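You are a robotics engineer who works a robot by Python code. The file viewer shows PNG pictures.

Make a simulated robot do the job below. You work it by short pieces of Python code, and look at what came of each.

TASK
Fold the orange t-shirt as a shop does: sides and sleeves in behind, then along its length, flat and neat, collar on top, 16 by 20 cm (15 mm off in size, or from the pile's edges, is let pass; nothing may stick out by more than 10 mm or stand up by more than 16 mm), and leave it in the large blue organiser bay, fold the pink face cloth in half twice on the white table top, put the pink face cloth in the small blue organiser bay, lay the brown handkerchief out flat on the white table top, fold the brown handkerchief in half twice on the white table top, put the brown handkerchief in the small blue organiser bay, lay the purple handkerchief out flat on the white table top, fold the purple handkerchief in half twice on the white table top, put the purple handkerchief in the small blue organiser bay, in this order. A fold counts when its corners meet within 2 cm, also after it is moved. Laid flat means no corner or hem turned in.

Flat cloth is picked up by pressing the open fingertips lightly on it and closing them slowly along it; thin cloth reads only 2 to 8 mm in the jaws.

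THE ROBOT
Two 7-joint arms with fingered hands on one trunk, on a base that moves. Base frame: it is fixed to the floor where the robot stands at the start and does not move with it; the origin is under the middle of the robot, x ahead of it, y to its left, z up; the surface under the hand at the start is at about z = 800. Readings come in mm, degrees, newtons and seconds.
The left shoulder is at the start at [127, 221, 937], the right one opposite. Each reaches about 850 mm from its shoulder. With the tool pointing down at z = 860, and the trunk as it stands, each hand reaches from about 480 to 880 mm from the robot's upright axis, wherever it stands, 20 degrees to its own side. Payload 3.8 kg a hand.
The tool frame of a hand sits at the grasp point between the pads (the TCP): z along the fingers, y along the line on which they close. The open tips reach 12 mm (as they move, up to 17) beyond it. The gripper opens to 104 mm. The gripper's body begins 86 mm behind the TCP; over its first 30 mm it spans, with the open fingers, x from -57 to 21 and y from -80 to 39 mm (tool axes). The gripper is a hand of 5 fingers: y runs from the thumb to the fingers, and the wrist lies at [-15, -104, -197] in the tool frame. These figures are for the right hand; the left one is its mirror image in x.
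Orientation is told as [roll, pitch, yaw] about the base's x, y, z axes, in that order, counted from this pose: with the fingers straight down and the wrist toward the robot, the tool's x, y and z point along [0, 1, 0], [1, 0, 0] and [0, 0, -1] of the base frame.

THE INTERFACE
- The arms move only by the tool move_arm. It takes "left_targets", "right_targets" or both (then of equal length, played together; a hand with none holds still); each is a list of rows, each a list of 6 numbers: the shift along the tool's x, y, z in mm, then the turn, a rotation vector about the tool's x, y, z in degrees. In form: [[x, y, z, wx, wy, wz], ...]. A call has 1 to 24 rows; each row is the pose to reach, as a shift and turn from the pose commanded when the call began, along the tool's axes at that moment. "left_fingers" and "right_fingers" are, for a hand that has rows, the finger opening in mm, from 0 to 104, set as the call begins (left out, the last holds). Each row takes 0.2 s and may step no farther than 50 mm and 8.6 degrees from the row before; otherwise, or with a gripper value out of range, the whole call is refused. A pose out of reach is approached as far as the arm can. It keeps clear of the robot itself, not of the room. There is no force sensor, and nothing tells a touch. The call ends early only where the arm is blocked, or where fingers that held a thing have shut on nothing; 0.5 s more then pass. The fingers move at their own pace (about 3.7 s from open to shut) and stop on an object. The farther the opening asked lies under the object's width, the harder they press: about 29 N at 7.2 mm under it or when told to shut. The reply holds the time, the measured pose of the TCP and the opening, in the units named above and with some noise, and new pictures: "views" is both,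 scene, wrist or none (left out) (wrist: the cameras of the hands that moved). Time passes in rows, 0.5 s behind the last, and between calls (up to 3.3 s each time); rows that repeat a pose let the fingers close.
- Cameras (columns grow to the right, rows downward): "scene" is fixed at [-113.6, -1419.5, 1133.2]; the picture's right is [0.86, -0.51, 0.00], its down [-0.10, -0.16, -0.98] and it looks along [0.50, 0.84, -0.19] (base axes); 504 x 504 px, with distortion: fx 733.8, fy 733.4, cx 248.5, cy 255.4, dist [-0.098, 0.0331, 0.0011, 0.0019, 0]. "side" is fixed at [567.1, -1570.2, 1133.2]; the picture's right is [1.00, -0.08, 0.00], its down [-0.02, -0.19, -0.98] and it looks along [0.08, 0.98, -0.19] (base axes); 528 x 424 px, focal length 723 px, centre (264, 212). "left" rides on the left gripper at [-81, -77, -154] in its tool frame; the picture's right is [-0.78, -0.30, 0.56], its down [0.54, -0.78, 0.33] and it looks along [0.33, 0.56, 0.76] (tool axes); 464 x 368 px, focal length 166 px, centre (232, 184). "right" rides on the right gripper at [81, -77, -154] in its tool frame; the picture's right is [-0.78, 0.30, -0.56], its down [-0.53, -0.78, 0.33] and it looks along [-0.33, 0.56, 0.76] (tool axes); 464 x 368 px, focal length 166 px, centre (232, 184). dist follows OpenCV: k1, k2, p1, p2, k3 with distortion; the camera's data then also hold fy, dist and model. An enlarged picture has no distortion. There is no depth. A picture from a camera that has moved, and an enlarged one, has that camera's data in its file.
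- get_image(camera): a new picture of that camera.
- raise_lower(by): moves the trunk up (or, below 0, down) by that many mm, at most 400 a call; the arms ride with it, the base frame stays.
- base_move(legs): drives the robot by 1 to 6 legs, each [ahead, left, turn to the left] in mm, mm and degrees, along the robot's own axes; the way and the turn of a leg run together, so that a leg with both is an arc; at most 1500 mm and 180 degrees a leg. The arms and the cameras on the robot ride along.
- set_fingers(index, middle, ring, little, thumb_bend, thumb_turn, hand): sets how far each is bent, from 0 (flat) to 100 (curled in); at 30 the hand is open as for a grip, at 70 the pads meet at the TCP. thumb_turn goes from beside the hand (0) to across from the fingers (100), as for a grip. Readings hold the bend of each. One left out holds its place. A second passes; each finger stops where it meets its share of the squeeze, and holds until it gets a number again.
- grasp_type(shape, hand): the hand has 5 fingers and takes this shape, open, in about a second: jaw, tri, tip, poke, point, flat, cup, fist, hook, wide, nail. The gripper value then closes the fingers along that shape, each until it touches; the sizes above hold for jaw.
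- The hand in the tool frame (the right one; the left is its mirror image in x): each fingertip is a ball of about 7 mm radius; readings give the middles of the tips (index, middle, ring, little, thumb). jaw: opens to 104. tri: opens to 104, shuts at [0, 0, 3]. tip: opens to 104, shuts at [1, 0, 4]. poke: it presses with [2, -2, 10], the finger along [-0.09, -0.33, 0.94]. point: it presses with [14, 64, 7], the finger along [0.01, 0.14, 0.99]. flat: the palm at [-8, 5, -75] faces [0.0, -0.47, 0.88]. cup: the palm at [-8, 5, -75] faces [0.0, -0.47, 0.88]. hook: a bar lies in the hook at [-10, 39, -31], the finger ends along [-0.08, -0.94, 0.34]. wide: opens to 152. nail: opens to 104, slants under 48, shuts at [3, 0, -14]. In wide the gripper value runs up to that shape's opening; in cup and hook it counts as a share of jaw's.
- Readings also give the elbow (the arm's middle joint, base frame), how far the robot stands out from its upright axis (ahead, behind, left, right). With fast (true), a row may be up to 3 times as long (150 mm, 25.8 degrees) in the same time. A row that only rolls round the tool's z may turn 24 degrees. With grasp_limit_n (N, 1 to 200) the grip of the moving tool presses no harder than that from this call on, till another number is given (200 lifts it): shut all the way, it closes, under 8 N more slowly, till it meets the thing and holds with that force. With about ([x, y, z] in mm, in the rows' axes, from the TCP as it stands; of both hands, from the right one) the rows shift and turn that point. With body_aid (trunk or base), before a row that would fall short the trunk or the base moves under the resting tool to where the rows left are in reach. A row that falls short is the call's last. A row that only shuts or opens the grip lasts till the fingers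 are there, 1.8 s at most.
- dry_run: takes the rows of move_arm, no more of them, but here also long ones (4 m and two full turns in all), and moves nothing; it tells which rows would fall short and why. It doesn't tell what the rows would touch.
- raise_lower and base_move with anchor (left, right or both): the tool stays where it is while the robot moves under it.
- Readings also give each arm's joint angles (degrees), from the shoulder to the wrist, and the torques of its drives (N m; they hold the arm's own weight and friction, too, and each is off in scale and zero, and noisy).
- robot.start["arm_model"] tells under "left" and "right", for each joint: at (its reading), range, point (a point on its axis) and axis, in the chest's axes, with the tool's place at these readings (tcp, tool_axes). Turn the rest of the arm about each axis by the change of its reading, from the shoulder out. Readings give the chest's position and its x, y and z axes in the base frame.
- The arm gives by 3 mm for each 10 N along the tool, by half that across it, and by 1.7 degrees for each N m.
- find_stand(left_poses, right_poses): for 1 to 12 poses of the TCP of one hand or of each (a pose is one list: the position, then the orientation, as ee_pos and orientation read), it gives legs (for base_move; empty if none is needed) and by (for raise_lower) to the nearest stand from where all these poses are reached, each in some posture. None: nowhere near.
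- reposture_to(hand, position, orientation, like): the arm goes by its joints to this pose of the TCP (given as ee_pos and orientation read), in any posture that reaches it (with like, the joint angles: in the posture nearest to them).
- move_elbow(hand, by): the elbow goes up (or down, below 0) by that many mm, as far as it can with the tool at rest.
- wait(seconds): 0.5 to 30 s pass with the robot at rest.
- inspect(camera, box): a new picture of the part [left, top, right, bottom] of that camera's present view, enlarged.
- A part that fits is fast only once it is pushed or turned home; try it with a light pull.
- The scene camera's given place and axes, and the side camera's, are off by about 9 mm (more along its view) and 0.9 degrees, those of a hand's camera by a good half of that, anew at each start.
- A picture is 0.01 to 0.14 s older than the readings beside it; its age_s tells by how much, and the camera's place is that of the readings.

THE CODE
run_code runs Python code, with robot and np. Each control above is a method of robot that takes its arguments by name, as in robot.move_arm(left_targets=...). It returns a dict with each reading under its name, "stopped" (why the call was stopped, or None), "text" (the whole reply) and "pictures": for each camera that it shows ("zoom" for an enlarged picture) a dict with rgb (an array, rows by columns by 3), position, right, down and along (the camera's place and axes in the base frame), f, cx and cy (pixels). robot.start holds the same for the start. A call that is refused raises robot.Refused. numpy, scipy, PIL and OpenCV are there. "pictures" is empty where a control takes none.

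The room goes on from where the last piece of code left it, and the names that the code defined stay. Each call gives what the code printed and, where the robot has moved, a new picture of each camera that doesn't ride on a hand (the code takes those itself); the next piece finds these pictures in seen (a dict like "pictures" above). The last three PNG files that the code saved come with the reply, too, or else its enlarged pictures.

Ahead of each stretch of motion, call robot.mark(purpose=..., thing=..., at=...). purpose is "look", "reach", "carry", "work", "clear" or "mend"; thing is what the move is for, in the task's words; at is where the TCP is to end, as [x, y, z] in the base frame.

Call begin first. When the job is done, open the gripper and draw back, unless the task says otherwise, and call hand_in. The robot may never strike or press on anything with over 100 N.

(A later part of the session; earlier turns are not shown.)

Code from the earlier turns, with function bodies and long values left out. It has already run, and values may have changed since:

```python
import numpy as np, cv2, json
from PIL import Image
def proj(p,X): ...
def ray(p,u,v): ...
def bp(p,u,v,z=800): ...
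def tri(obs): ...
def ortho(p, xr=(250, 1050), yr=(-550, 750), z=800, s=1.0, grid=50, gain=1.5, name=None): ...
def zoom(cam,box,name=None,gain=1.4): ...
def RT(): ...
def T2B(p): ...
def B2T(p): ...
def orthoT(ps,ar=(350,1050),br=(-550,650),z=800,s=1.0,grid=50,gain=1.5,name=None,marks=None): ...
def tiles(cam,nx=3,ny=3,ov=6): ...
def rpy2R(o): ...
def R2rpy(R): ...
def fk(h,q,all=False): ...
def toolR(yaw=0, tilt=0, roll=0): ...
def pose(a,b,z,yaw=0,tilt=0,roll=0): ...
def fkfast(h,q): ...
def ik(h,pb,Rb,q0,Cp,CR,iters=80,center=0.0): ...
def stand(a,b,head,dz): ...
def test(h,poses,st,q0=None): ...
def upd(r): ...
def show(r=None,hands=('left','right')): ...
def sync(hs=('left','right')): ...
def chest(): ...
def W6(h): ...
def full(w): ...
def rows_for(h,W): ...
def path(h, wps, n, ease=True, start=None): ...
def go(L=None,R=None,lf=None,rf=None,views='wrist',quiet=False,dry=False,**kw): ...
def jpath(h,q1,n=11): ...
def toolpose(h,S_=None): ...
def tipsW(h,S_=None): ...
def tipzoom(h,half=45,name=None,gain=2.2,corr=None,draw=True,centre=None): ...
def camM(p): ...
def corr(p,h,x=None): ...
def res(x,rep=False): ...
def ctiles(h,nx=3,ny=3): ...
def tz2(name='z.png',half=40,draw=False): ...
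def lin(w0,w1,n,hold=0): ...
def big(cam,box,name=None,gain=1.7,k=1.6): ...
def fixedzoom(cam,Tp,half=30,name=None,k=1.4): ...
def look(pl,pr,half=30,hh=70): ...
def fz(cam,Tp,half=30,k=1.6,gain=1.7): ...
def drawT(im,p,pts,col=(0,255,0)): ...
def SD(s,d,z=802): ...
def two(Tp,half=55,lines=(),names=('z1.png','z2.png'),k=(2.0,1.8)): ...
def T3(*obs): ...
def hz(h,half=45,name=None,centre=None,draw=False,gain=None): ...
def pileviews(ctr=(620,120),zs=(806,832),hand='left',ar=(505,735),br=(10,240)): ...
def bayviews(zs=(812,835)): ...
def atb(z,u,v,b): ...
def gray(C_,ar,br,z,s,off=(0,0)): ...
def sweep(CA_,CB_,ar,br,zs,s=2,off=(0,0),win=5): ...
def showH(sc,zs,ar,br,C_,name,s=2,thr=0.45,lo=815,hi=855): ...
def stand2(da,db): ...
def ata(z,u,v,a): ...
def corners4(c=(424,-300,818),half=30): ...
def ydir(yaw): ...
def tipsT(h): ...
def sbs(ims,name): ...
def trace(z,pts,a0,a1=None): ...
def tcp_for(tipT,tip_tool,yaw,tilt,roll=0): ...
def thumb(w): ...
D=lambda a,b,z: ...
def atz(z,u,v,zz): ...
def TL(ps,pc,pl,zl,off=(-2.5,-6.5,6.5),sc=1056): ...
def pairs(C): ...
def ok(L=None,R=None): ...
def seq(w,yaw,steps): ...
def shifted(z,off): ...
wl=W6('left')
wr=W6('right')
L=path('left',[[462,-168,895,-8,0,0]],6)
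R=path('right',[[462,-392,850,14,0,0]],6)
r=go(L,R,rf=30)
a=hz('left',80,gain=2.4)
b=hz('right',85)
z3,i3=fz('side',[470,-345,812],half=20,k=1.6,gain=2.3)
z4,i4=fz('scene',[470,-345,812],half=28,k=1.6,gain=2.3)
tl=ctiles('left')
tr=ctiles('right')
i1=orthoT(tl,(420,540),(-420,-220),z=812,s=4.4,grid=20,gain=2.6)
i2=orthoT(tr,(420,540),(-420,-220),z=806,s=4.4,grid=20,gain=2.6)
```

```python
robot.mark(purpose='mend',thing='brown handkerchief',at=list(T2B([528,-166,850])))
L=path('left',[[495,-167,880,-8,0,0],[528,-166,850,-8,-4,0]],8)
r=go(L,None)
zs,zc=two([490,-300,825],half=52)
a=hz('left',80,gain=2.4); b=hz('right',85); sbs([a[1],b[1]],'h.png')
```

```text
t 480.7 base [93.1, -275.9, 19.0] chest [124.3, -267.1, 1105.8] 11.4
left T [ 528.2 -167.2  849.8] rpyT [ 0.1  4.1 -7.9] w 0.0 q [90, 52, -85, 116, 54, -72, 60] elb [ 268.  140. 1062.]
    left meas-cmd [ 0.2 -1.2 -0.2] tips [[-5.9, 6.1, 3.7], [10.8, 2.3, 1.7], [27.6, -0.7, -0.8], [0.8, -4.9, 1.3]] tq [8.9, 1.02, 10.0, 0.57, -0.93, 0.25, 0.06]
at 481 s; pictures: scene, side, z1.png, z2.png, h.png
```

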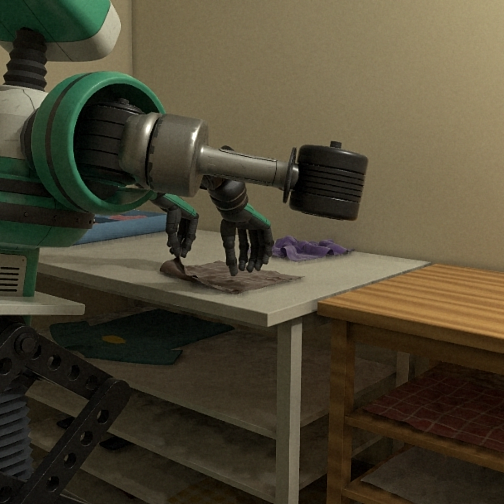

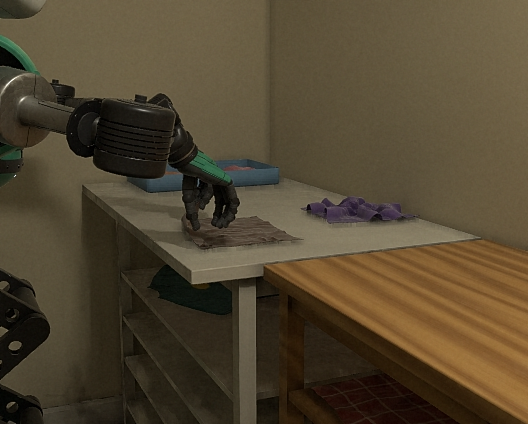

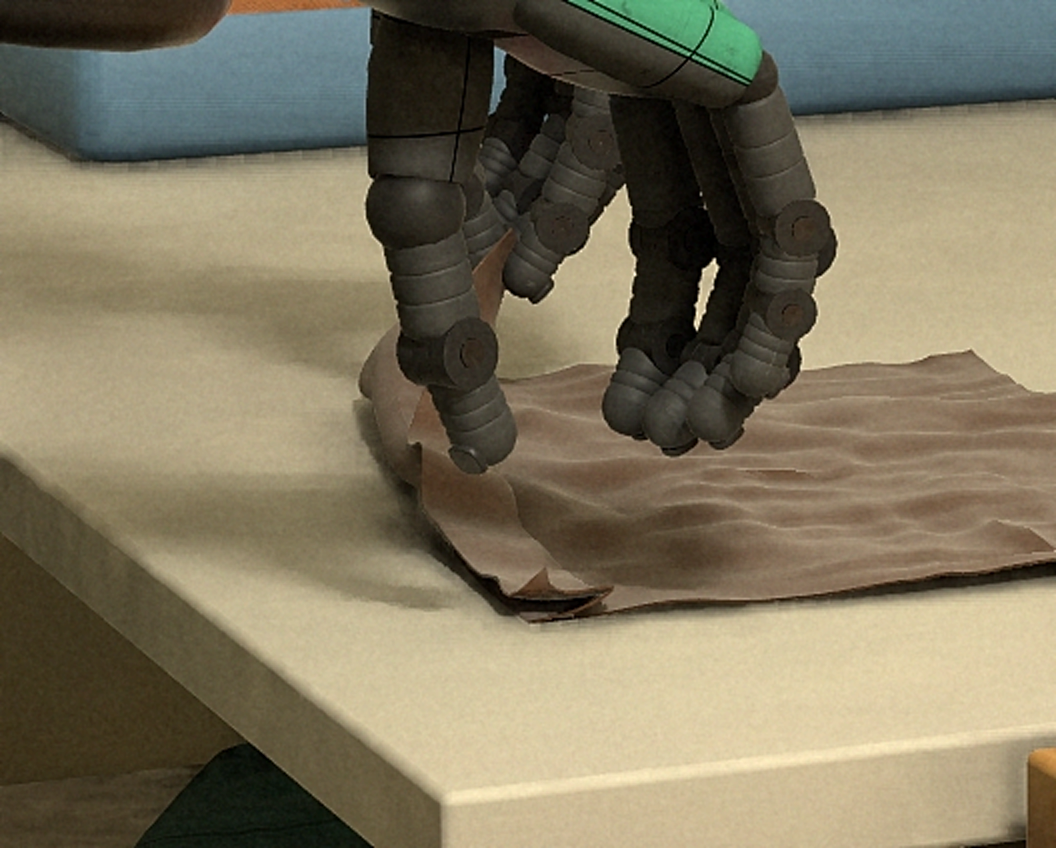

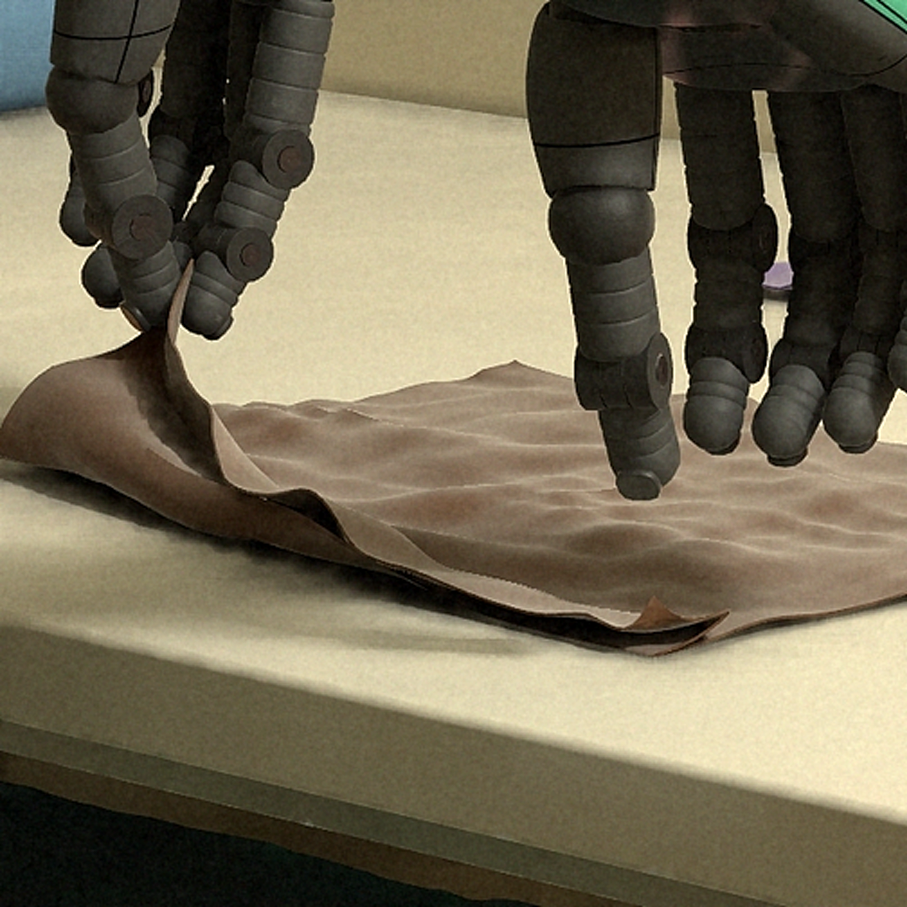

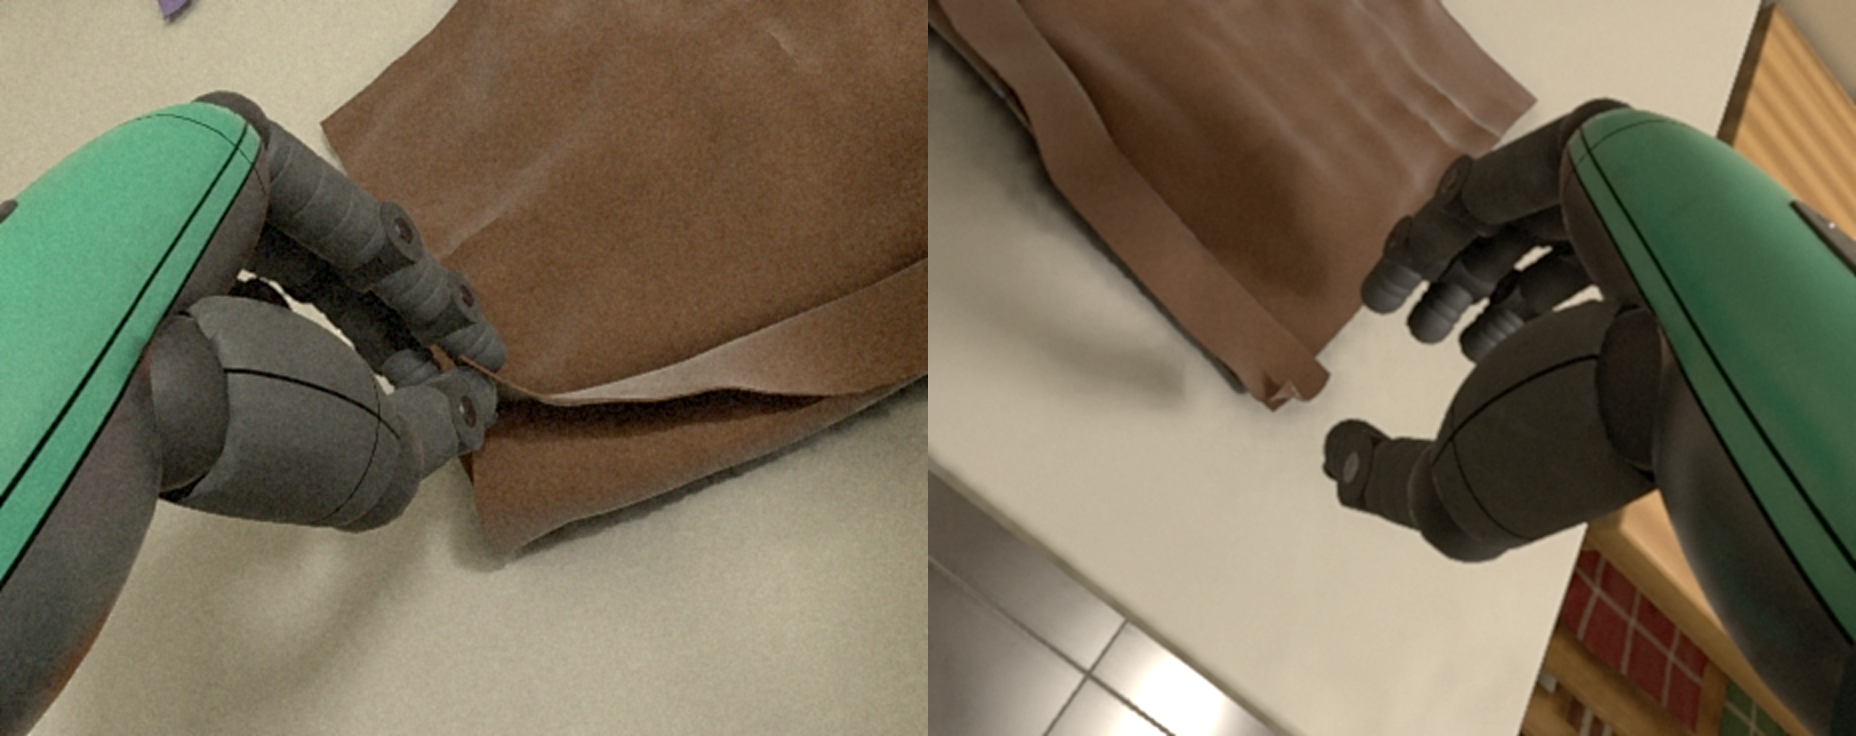

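```python
robot.mark(purpose='mend',thing='brown handkerchief',at=list(T2B([592,-180,856])))
L=path('left',[[560,-171,853,-4,-5,0],[592,-180,856,2,-6,0]],7)
r=go(L,None)
zs,zc=two([490,-310,825],half=48)
a=hz('left',90,gain=2.4); b=hz('right',85); sbs([a[1],b[1]],'h.png')
```

```text
t 482.7 base [93.1, -276.0, 19.0] chest [124.3, -267.0, 1105.5] 11.4
left T [ 592.1 -180.6  856. ] rpyT [0.1 5.7 2.2] w 0.0 q [93, 40, -85, 98, 56, -76, 64] elb [ 308.   94. 1064.]
    left meas-cmd [ 0.1 -0.6  0. ] tips [[-5.9, 6.1, 3.7], [10.8, 2.3, 1.7], [27.6, -0.7, -0.8], [0.8, -4.9, 1.3]] tq [10.06, 0.51, 10.22, 0.55, -0.92, 0.28, -0.03]
at 483 s; pictures: scene, side, z1.png, z2.png, h.png
```

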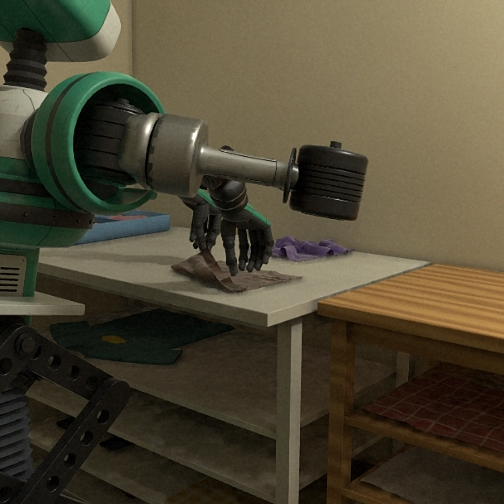

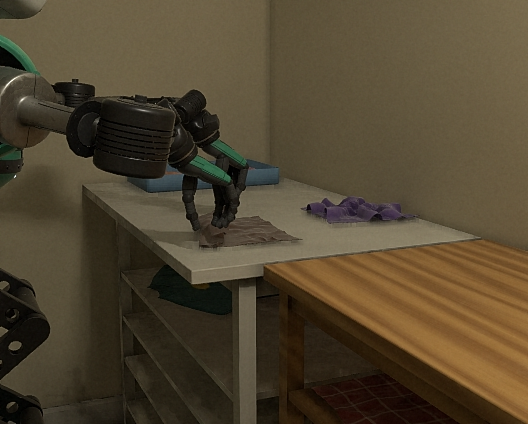

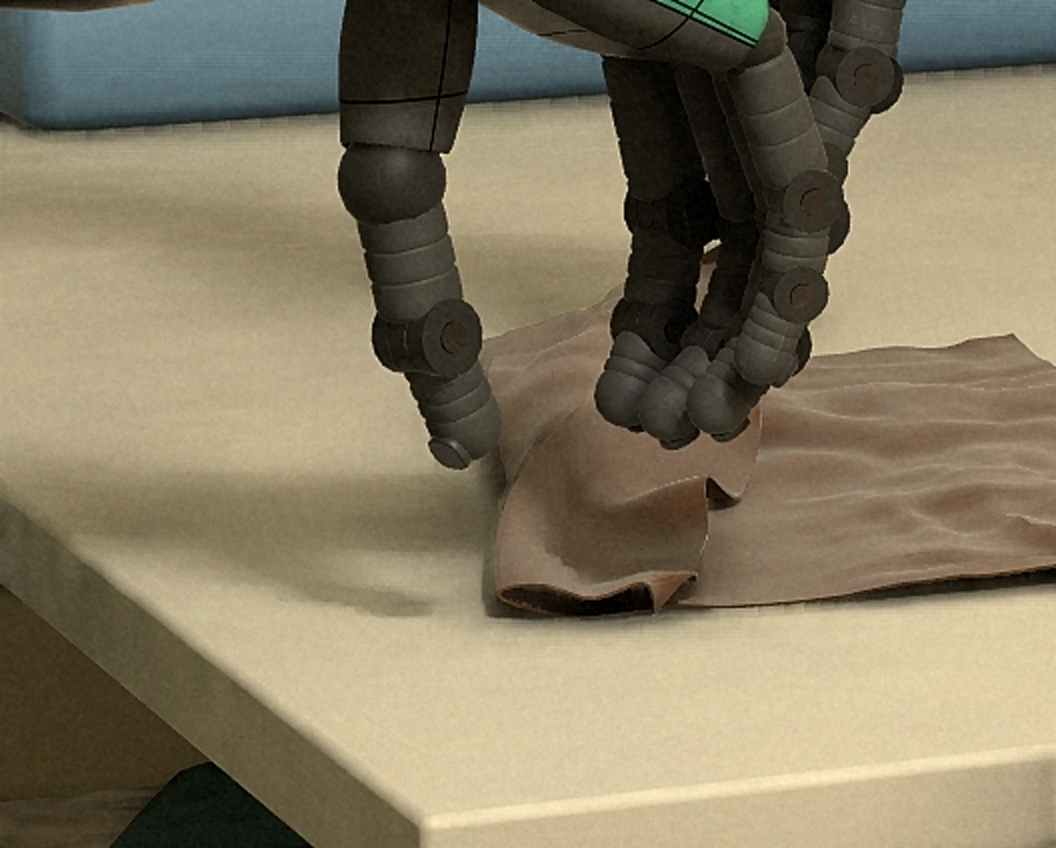

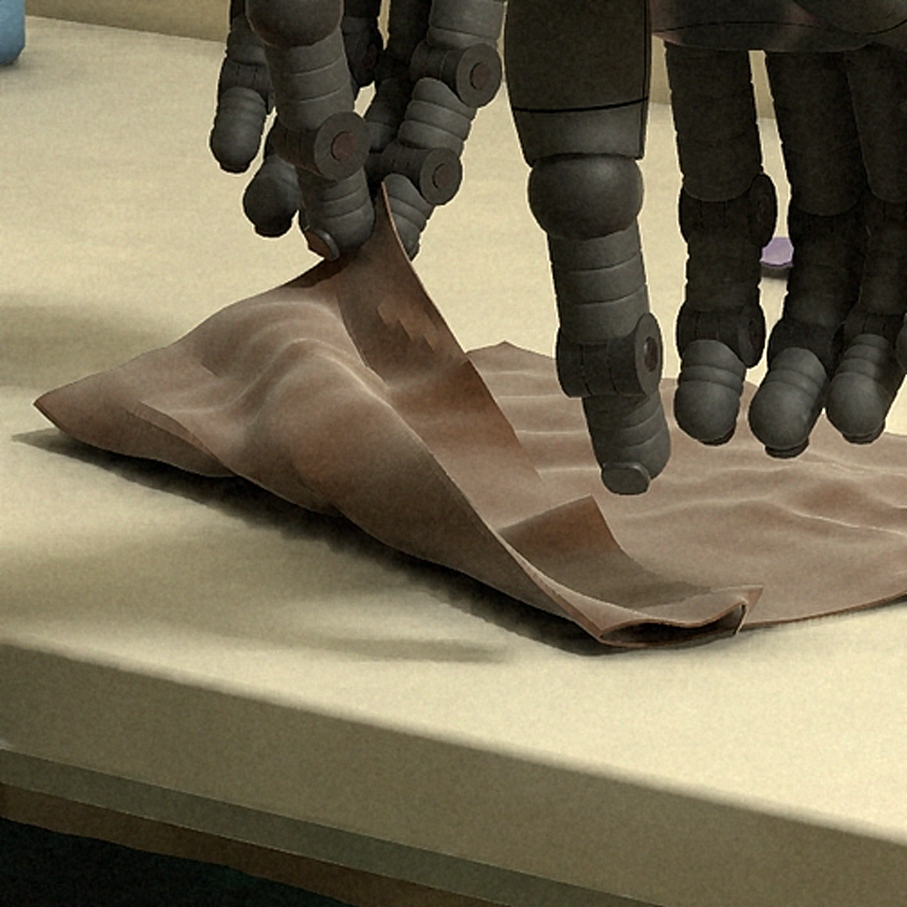

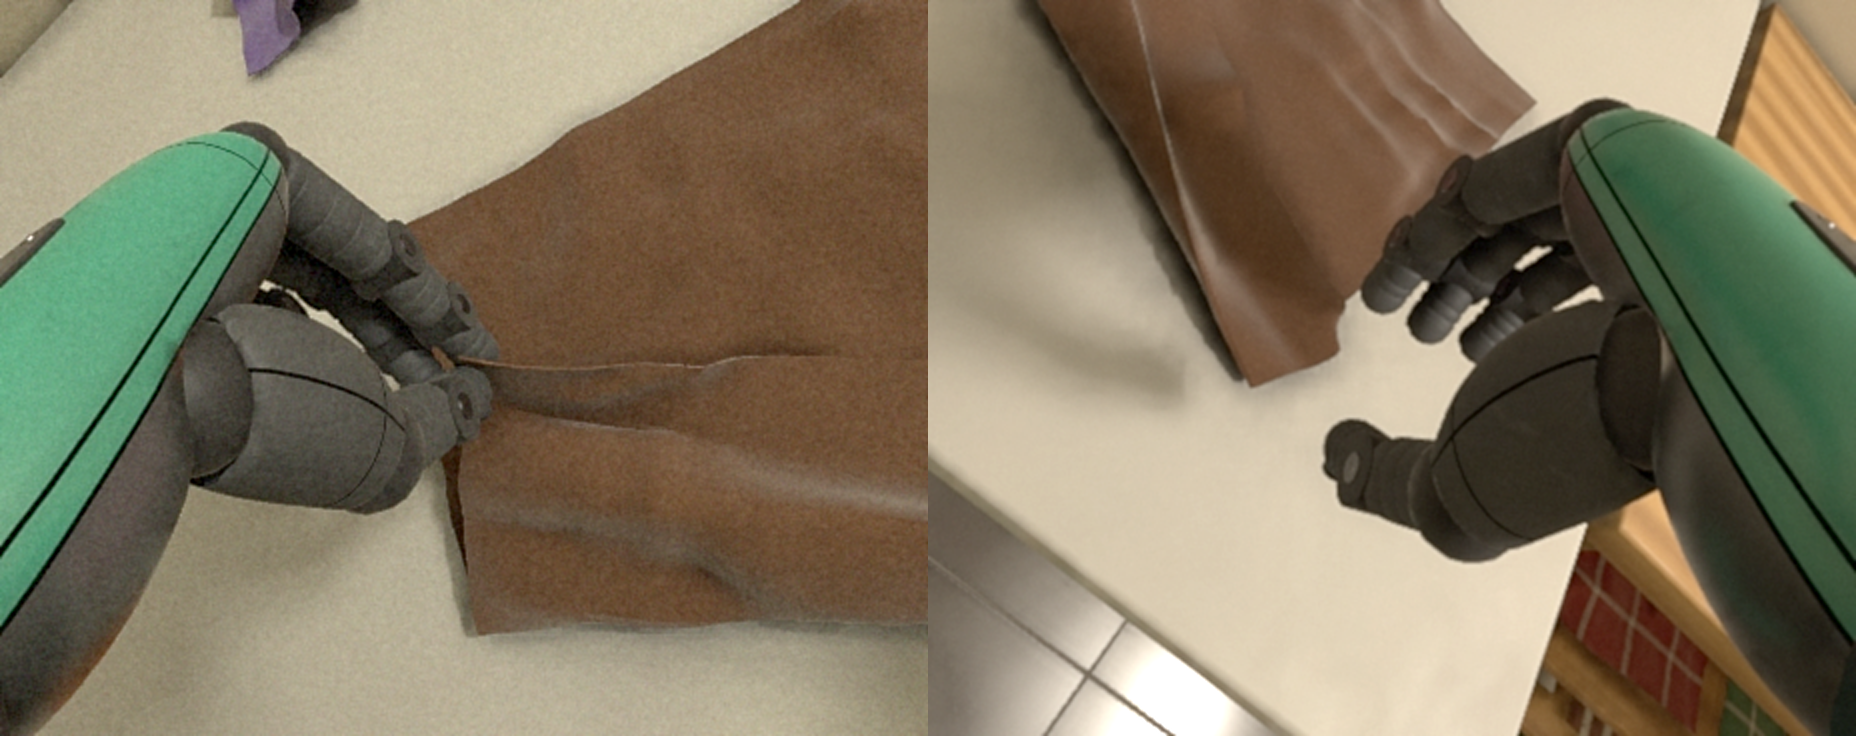

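```python
robot.mark(purpose='mend',thing='brown handkerchief',at=list(T2B([460,-175,885])))
L=path('left',[[572,-179,876,0,-3,0],[545,-176,885,-4,0,0]],5)
R=path('right',[[490,-400,872,12,0,0],[530,-405,880,10,0,0]],5)
r=go(L,R,quiet=True)
r=robot.base_move(legs=[[-85,0,0]]); show(r); sync()
zs,zc=two([470,-310,825],half=52)
```

```text
t 486.0 base [19.4, -305.4, 19.4] chest [46.7, -293.9, 1105.2] 11.5
left T [ 462.8 -176.2  884.5] rpyT [ 0.1  0.1 -4. ] w 0.0 q [93, 49, -83, 115, 52, -76, 65] elb [ 195.  132. 1070.]
right T [ 447.7 -405.   879.3] rpyT [ 0.   0.1 10.3] w 29.1 q [87, 52, -78, 119, 52, -74, 59] elb [ 187. -725. 1055.]
at 486 s; pictures: scene, side, z1.png, z2.png
```

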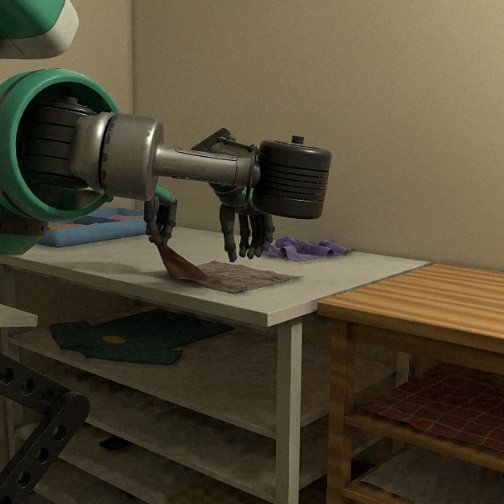

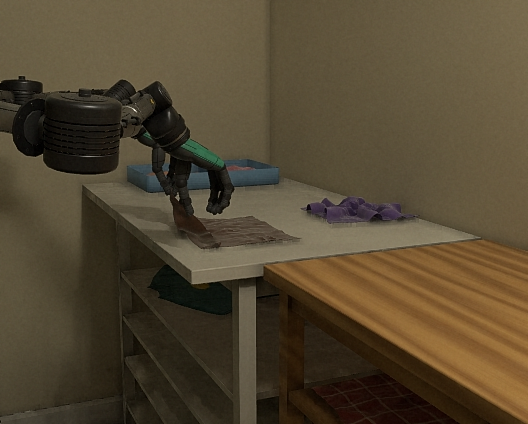

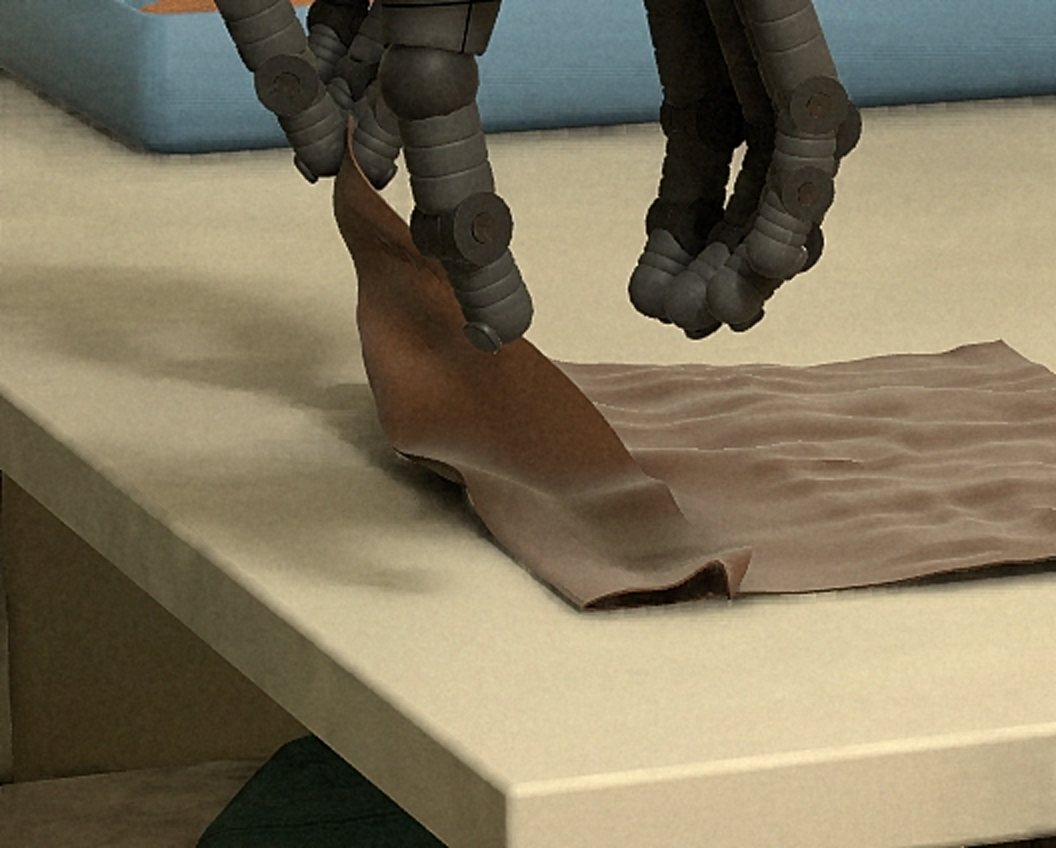

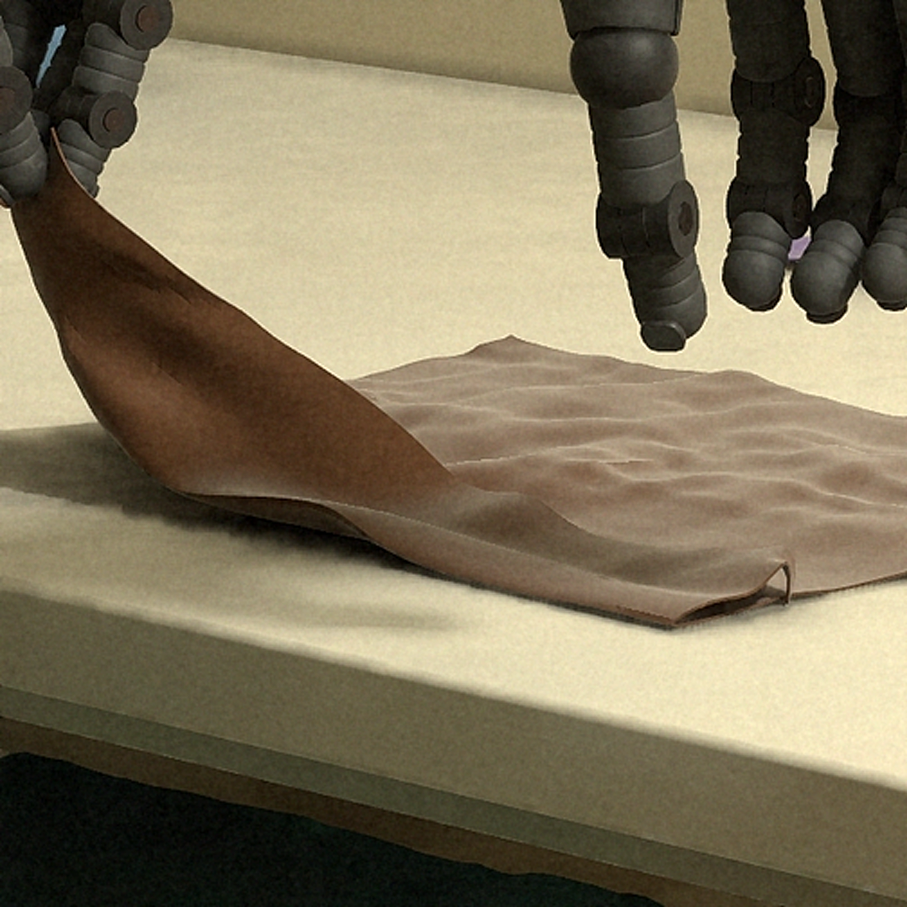

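```python
robot.mark(purpose='mend',thing='brown handkerchief',at=list(T2B([405,-172,845])))
L=path('left',[[432,-173,870,-6,0,0],[405,-172,845,-8,0,0]],7)
o=ok(L); print(o[0] or o[1])
r=go(L,None)
zs,zc=two([470,-310,825],half=56)
a=hz('left',90,gain=2.4); b=hz('right',90); sbs([a[1],b[1]],'h.png')
```

```text
True
t 488.0 base [19.5, -305.4, 19.4] chest [46.2, -294.3, 1105.5] 11.4
left T [ 404.6 -171.9  845.4] rpyT [-0.1  0.1 -7.9] w 0.0 q [87, 56, -85, 127, 46, -73, 68] elb [ 165.  156. 1054.]
    left meas-cmd [-0.4  0.1  0.4] tips [[-5.9, 6.1, 3.7], [10.8, 2.3, 1.7], [27.6, -0.7, -0.8], [0.8, -4.9, 1.3]] tq [7.59, 0.37, 9.53, 1.13, -1.03, 0.16, 0.07]
at 488 s; pictures: scene, side, z1.png, z2.png, h.png
```

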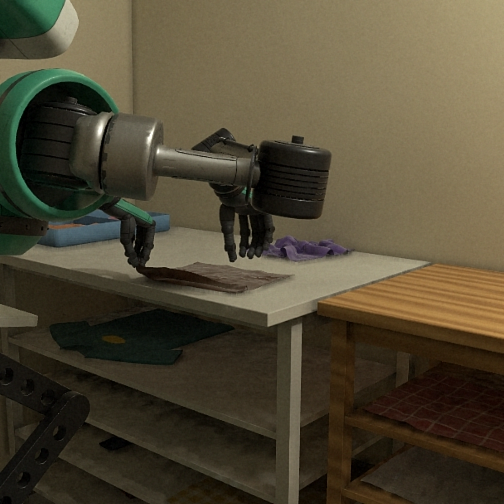

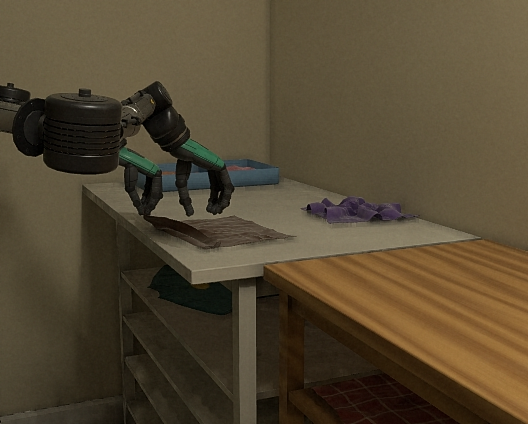

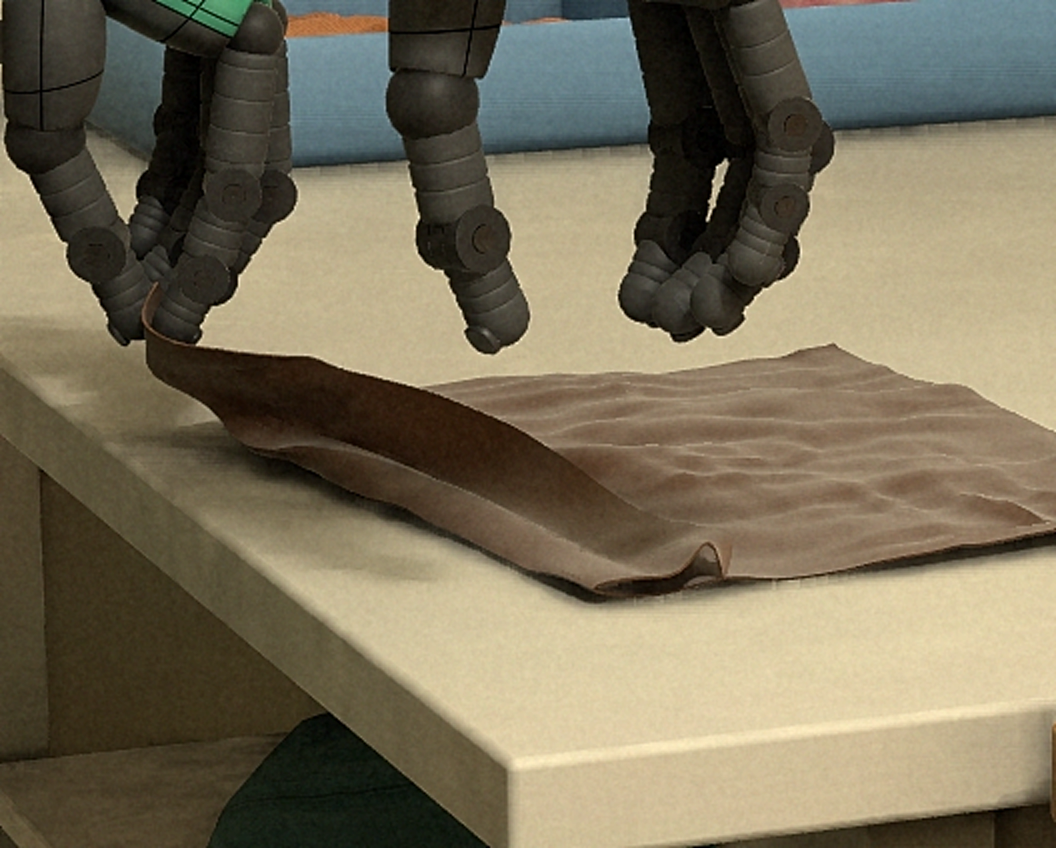

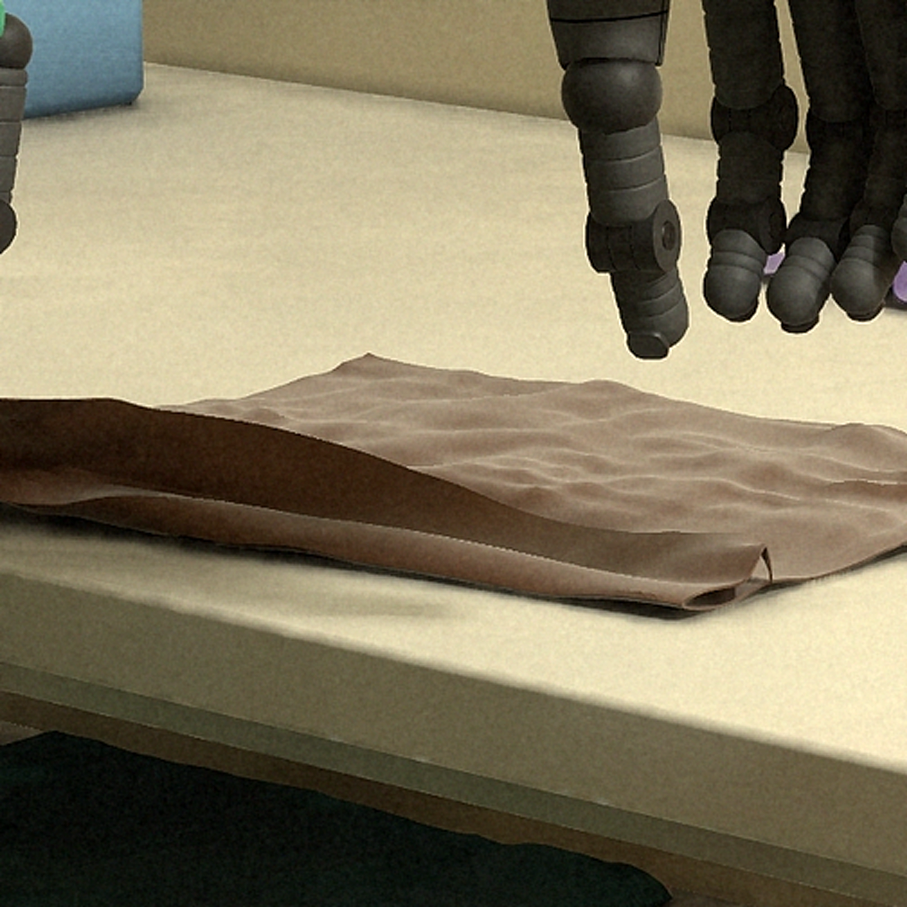

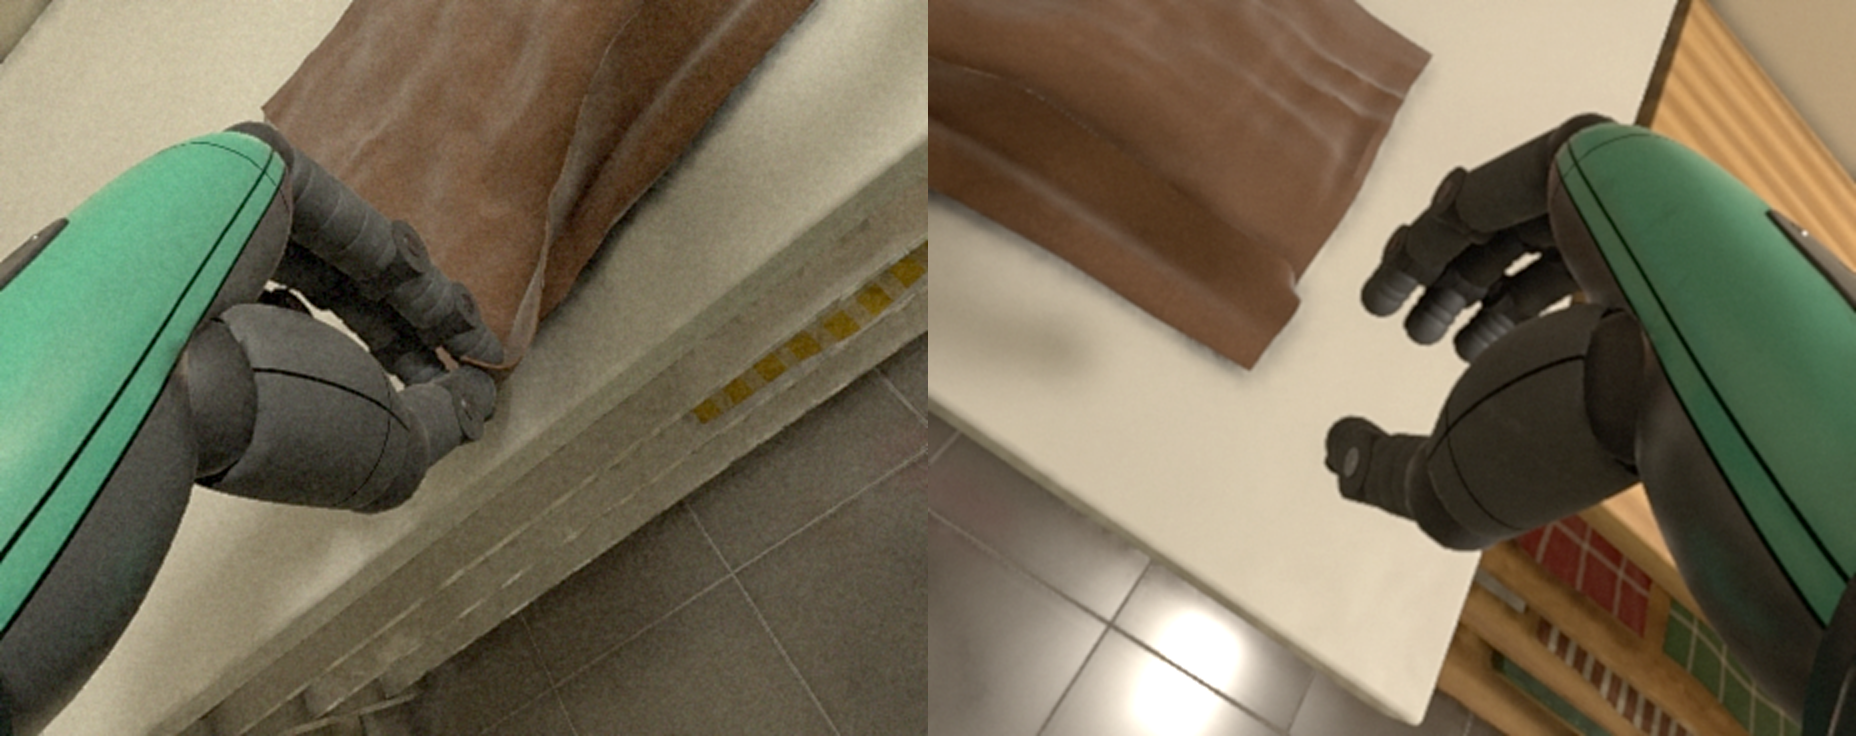

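```python
z3,i3=fz('side',[495,-350,810],half=18,k=1.6,gain=2.3); z4,i4=fz('scene',[495,-350,810],half=22,k=1.6,gain=2.3); Image.fromarray(i3).save('z1.png'); Image.fromarray(i4).save('z2.png')
tl=ctiles('left'); tr=ctiles('right')
i1=orthoT(tl,(440,560),(-410,-210),z=818,s=4.4,grid=20,gain=3.2); i2=orthoT(tr,(440,560),(-410,-210),z=812,s=4.4,grid=20,gain=3.2); Image.fromarray(np.vstack([i1,i2])).save('o.png')
print(B2T(tl[0]['position']).round(1),B2T(tr[0]['position']).round(1))
```

```text
[ 320.5 -241.9 1000.1] [ 356.3 -338.5 1038.8]
at 488 s; pictures: z1.png, z2.png, o.png
```

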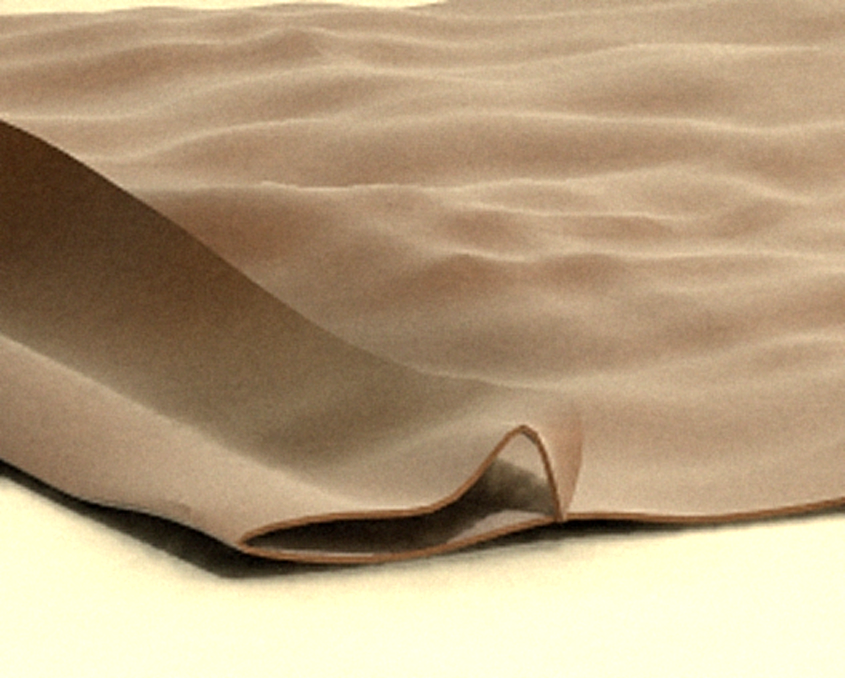

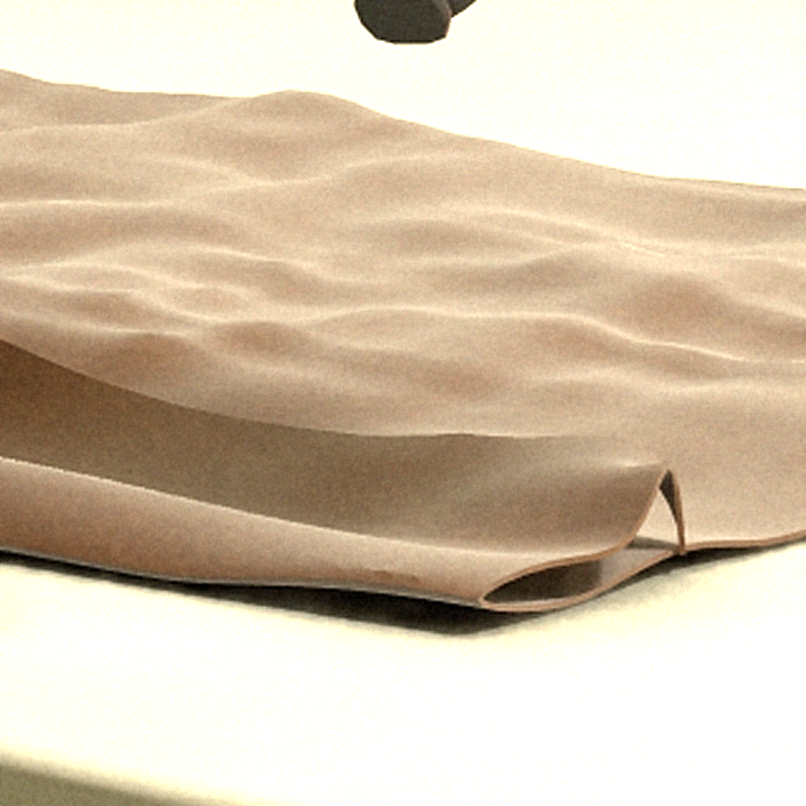

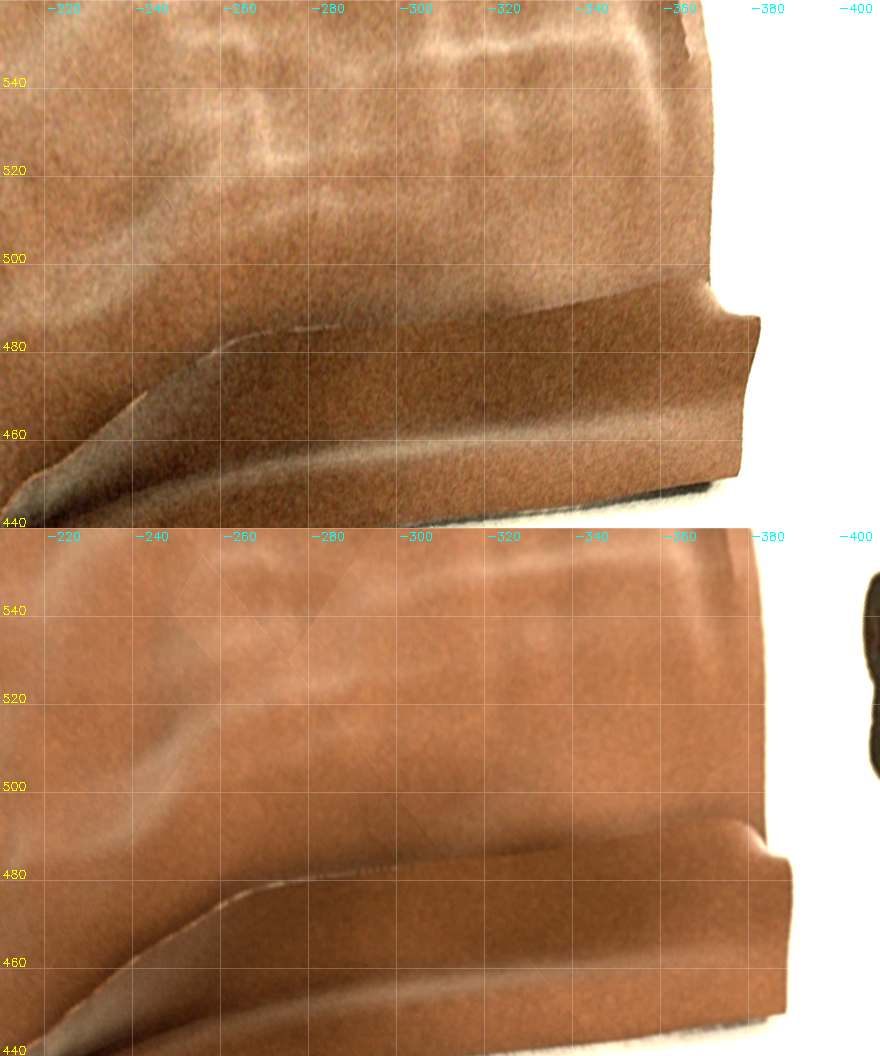

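```python
cam=B2T(tr[0]['position']); offR=np.array([-5,4,2.])
eb=[-370,-350,-330,-310,-290,-270]; ea=[493,490,487,485,482,479]
for u,v in [(60,365),(150,398),(260,422),(380,435),(460,434),(560,437)]:
    best=None
    for zz in np.arange(795,850,0.5):
        p=atz(z4,u,v,zz)+offR
        q=cam+(p-cam)*(812-cam[2])/(p[2]-cam[2])
        e=abs(q[0]-np.interp(q[1],eb,ea))
        if best is None or e<best[0]: best=(e,p)
    print(np.round(best[1],1),round(best[0],1))
```

```text
[ 484.1 -300.   811. ] 0.0
[ 486.7 -311.2  808.5] 0.4
[ 489.2 -325.4  807.5] 0.0
[ 491.7 -341.   808. ] 0.7
[ 491.4 -353.   810. ] 0.2
[ 492.6 -366.4  811.5] 0.2
at 488 s; pictures: none, as the robot has not moved
```

```python
w=np.array(tcp_for([465,-369,807],thumb(30),8,0)); w[2]=811.0; print(w.round(1))
robot.mark(purpose='mend',thing='brown handkerchief',at=list(T2B(w[:3])))
R=path('right',[w+D(-2,-3,30),w+D(0,0,5),w],8)
o=ok(None,R); print(o[0] or o[1])
r=go(None,R)
print(tipsT('right').round(1))
z3,i3=fz('side',[490,-370,812],half=18,k=1.3,gain=2.3); z4,i4=fz('scene',[490,-370,812],half=18,k=1.3,gain=2.3); sbs([i3,i4],'z1.png')
b=hz('right',45,name='h.png',gain=2.8)
```

```text
[ 487.5 -366.1  811.     8.     0.     0. ]
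True
t 490.2 base [19.5, -305.4, 19.4] chest [46.3, -294.4, 1105.5] 11.4
right T [ 486.5 -365.9  811.5] rpyT [0.2 0.2 8.1] w 29.1 q [82, 40, -82, 105, 42, -70, 62] elb [ 219. -679. 1021.]
    right meas-cmd [-1.   0.2  0.5] tips [[5.9, 22.6, 4.0], [-11.0, 22.0, 4.3], [-28.6, 22.9, 0.5], [-0.3, -23.2, 3.2]] tq [12.82, 1.4, 10.77, 2.52, -0.75, 0.43, 0.1]
[[ 508.  -356.9  807.4]
 [ 509.8 -373.7  807.1]
 [ 513.2 -391.   810.8]
 [ 516.8 -403.7  823.5]
 [ 463.5 -369.5  808.4]]
at 490 s; pictures: scene, side, z1.png, h.png
```

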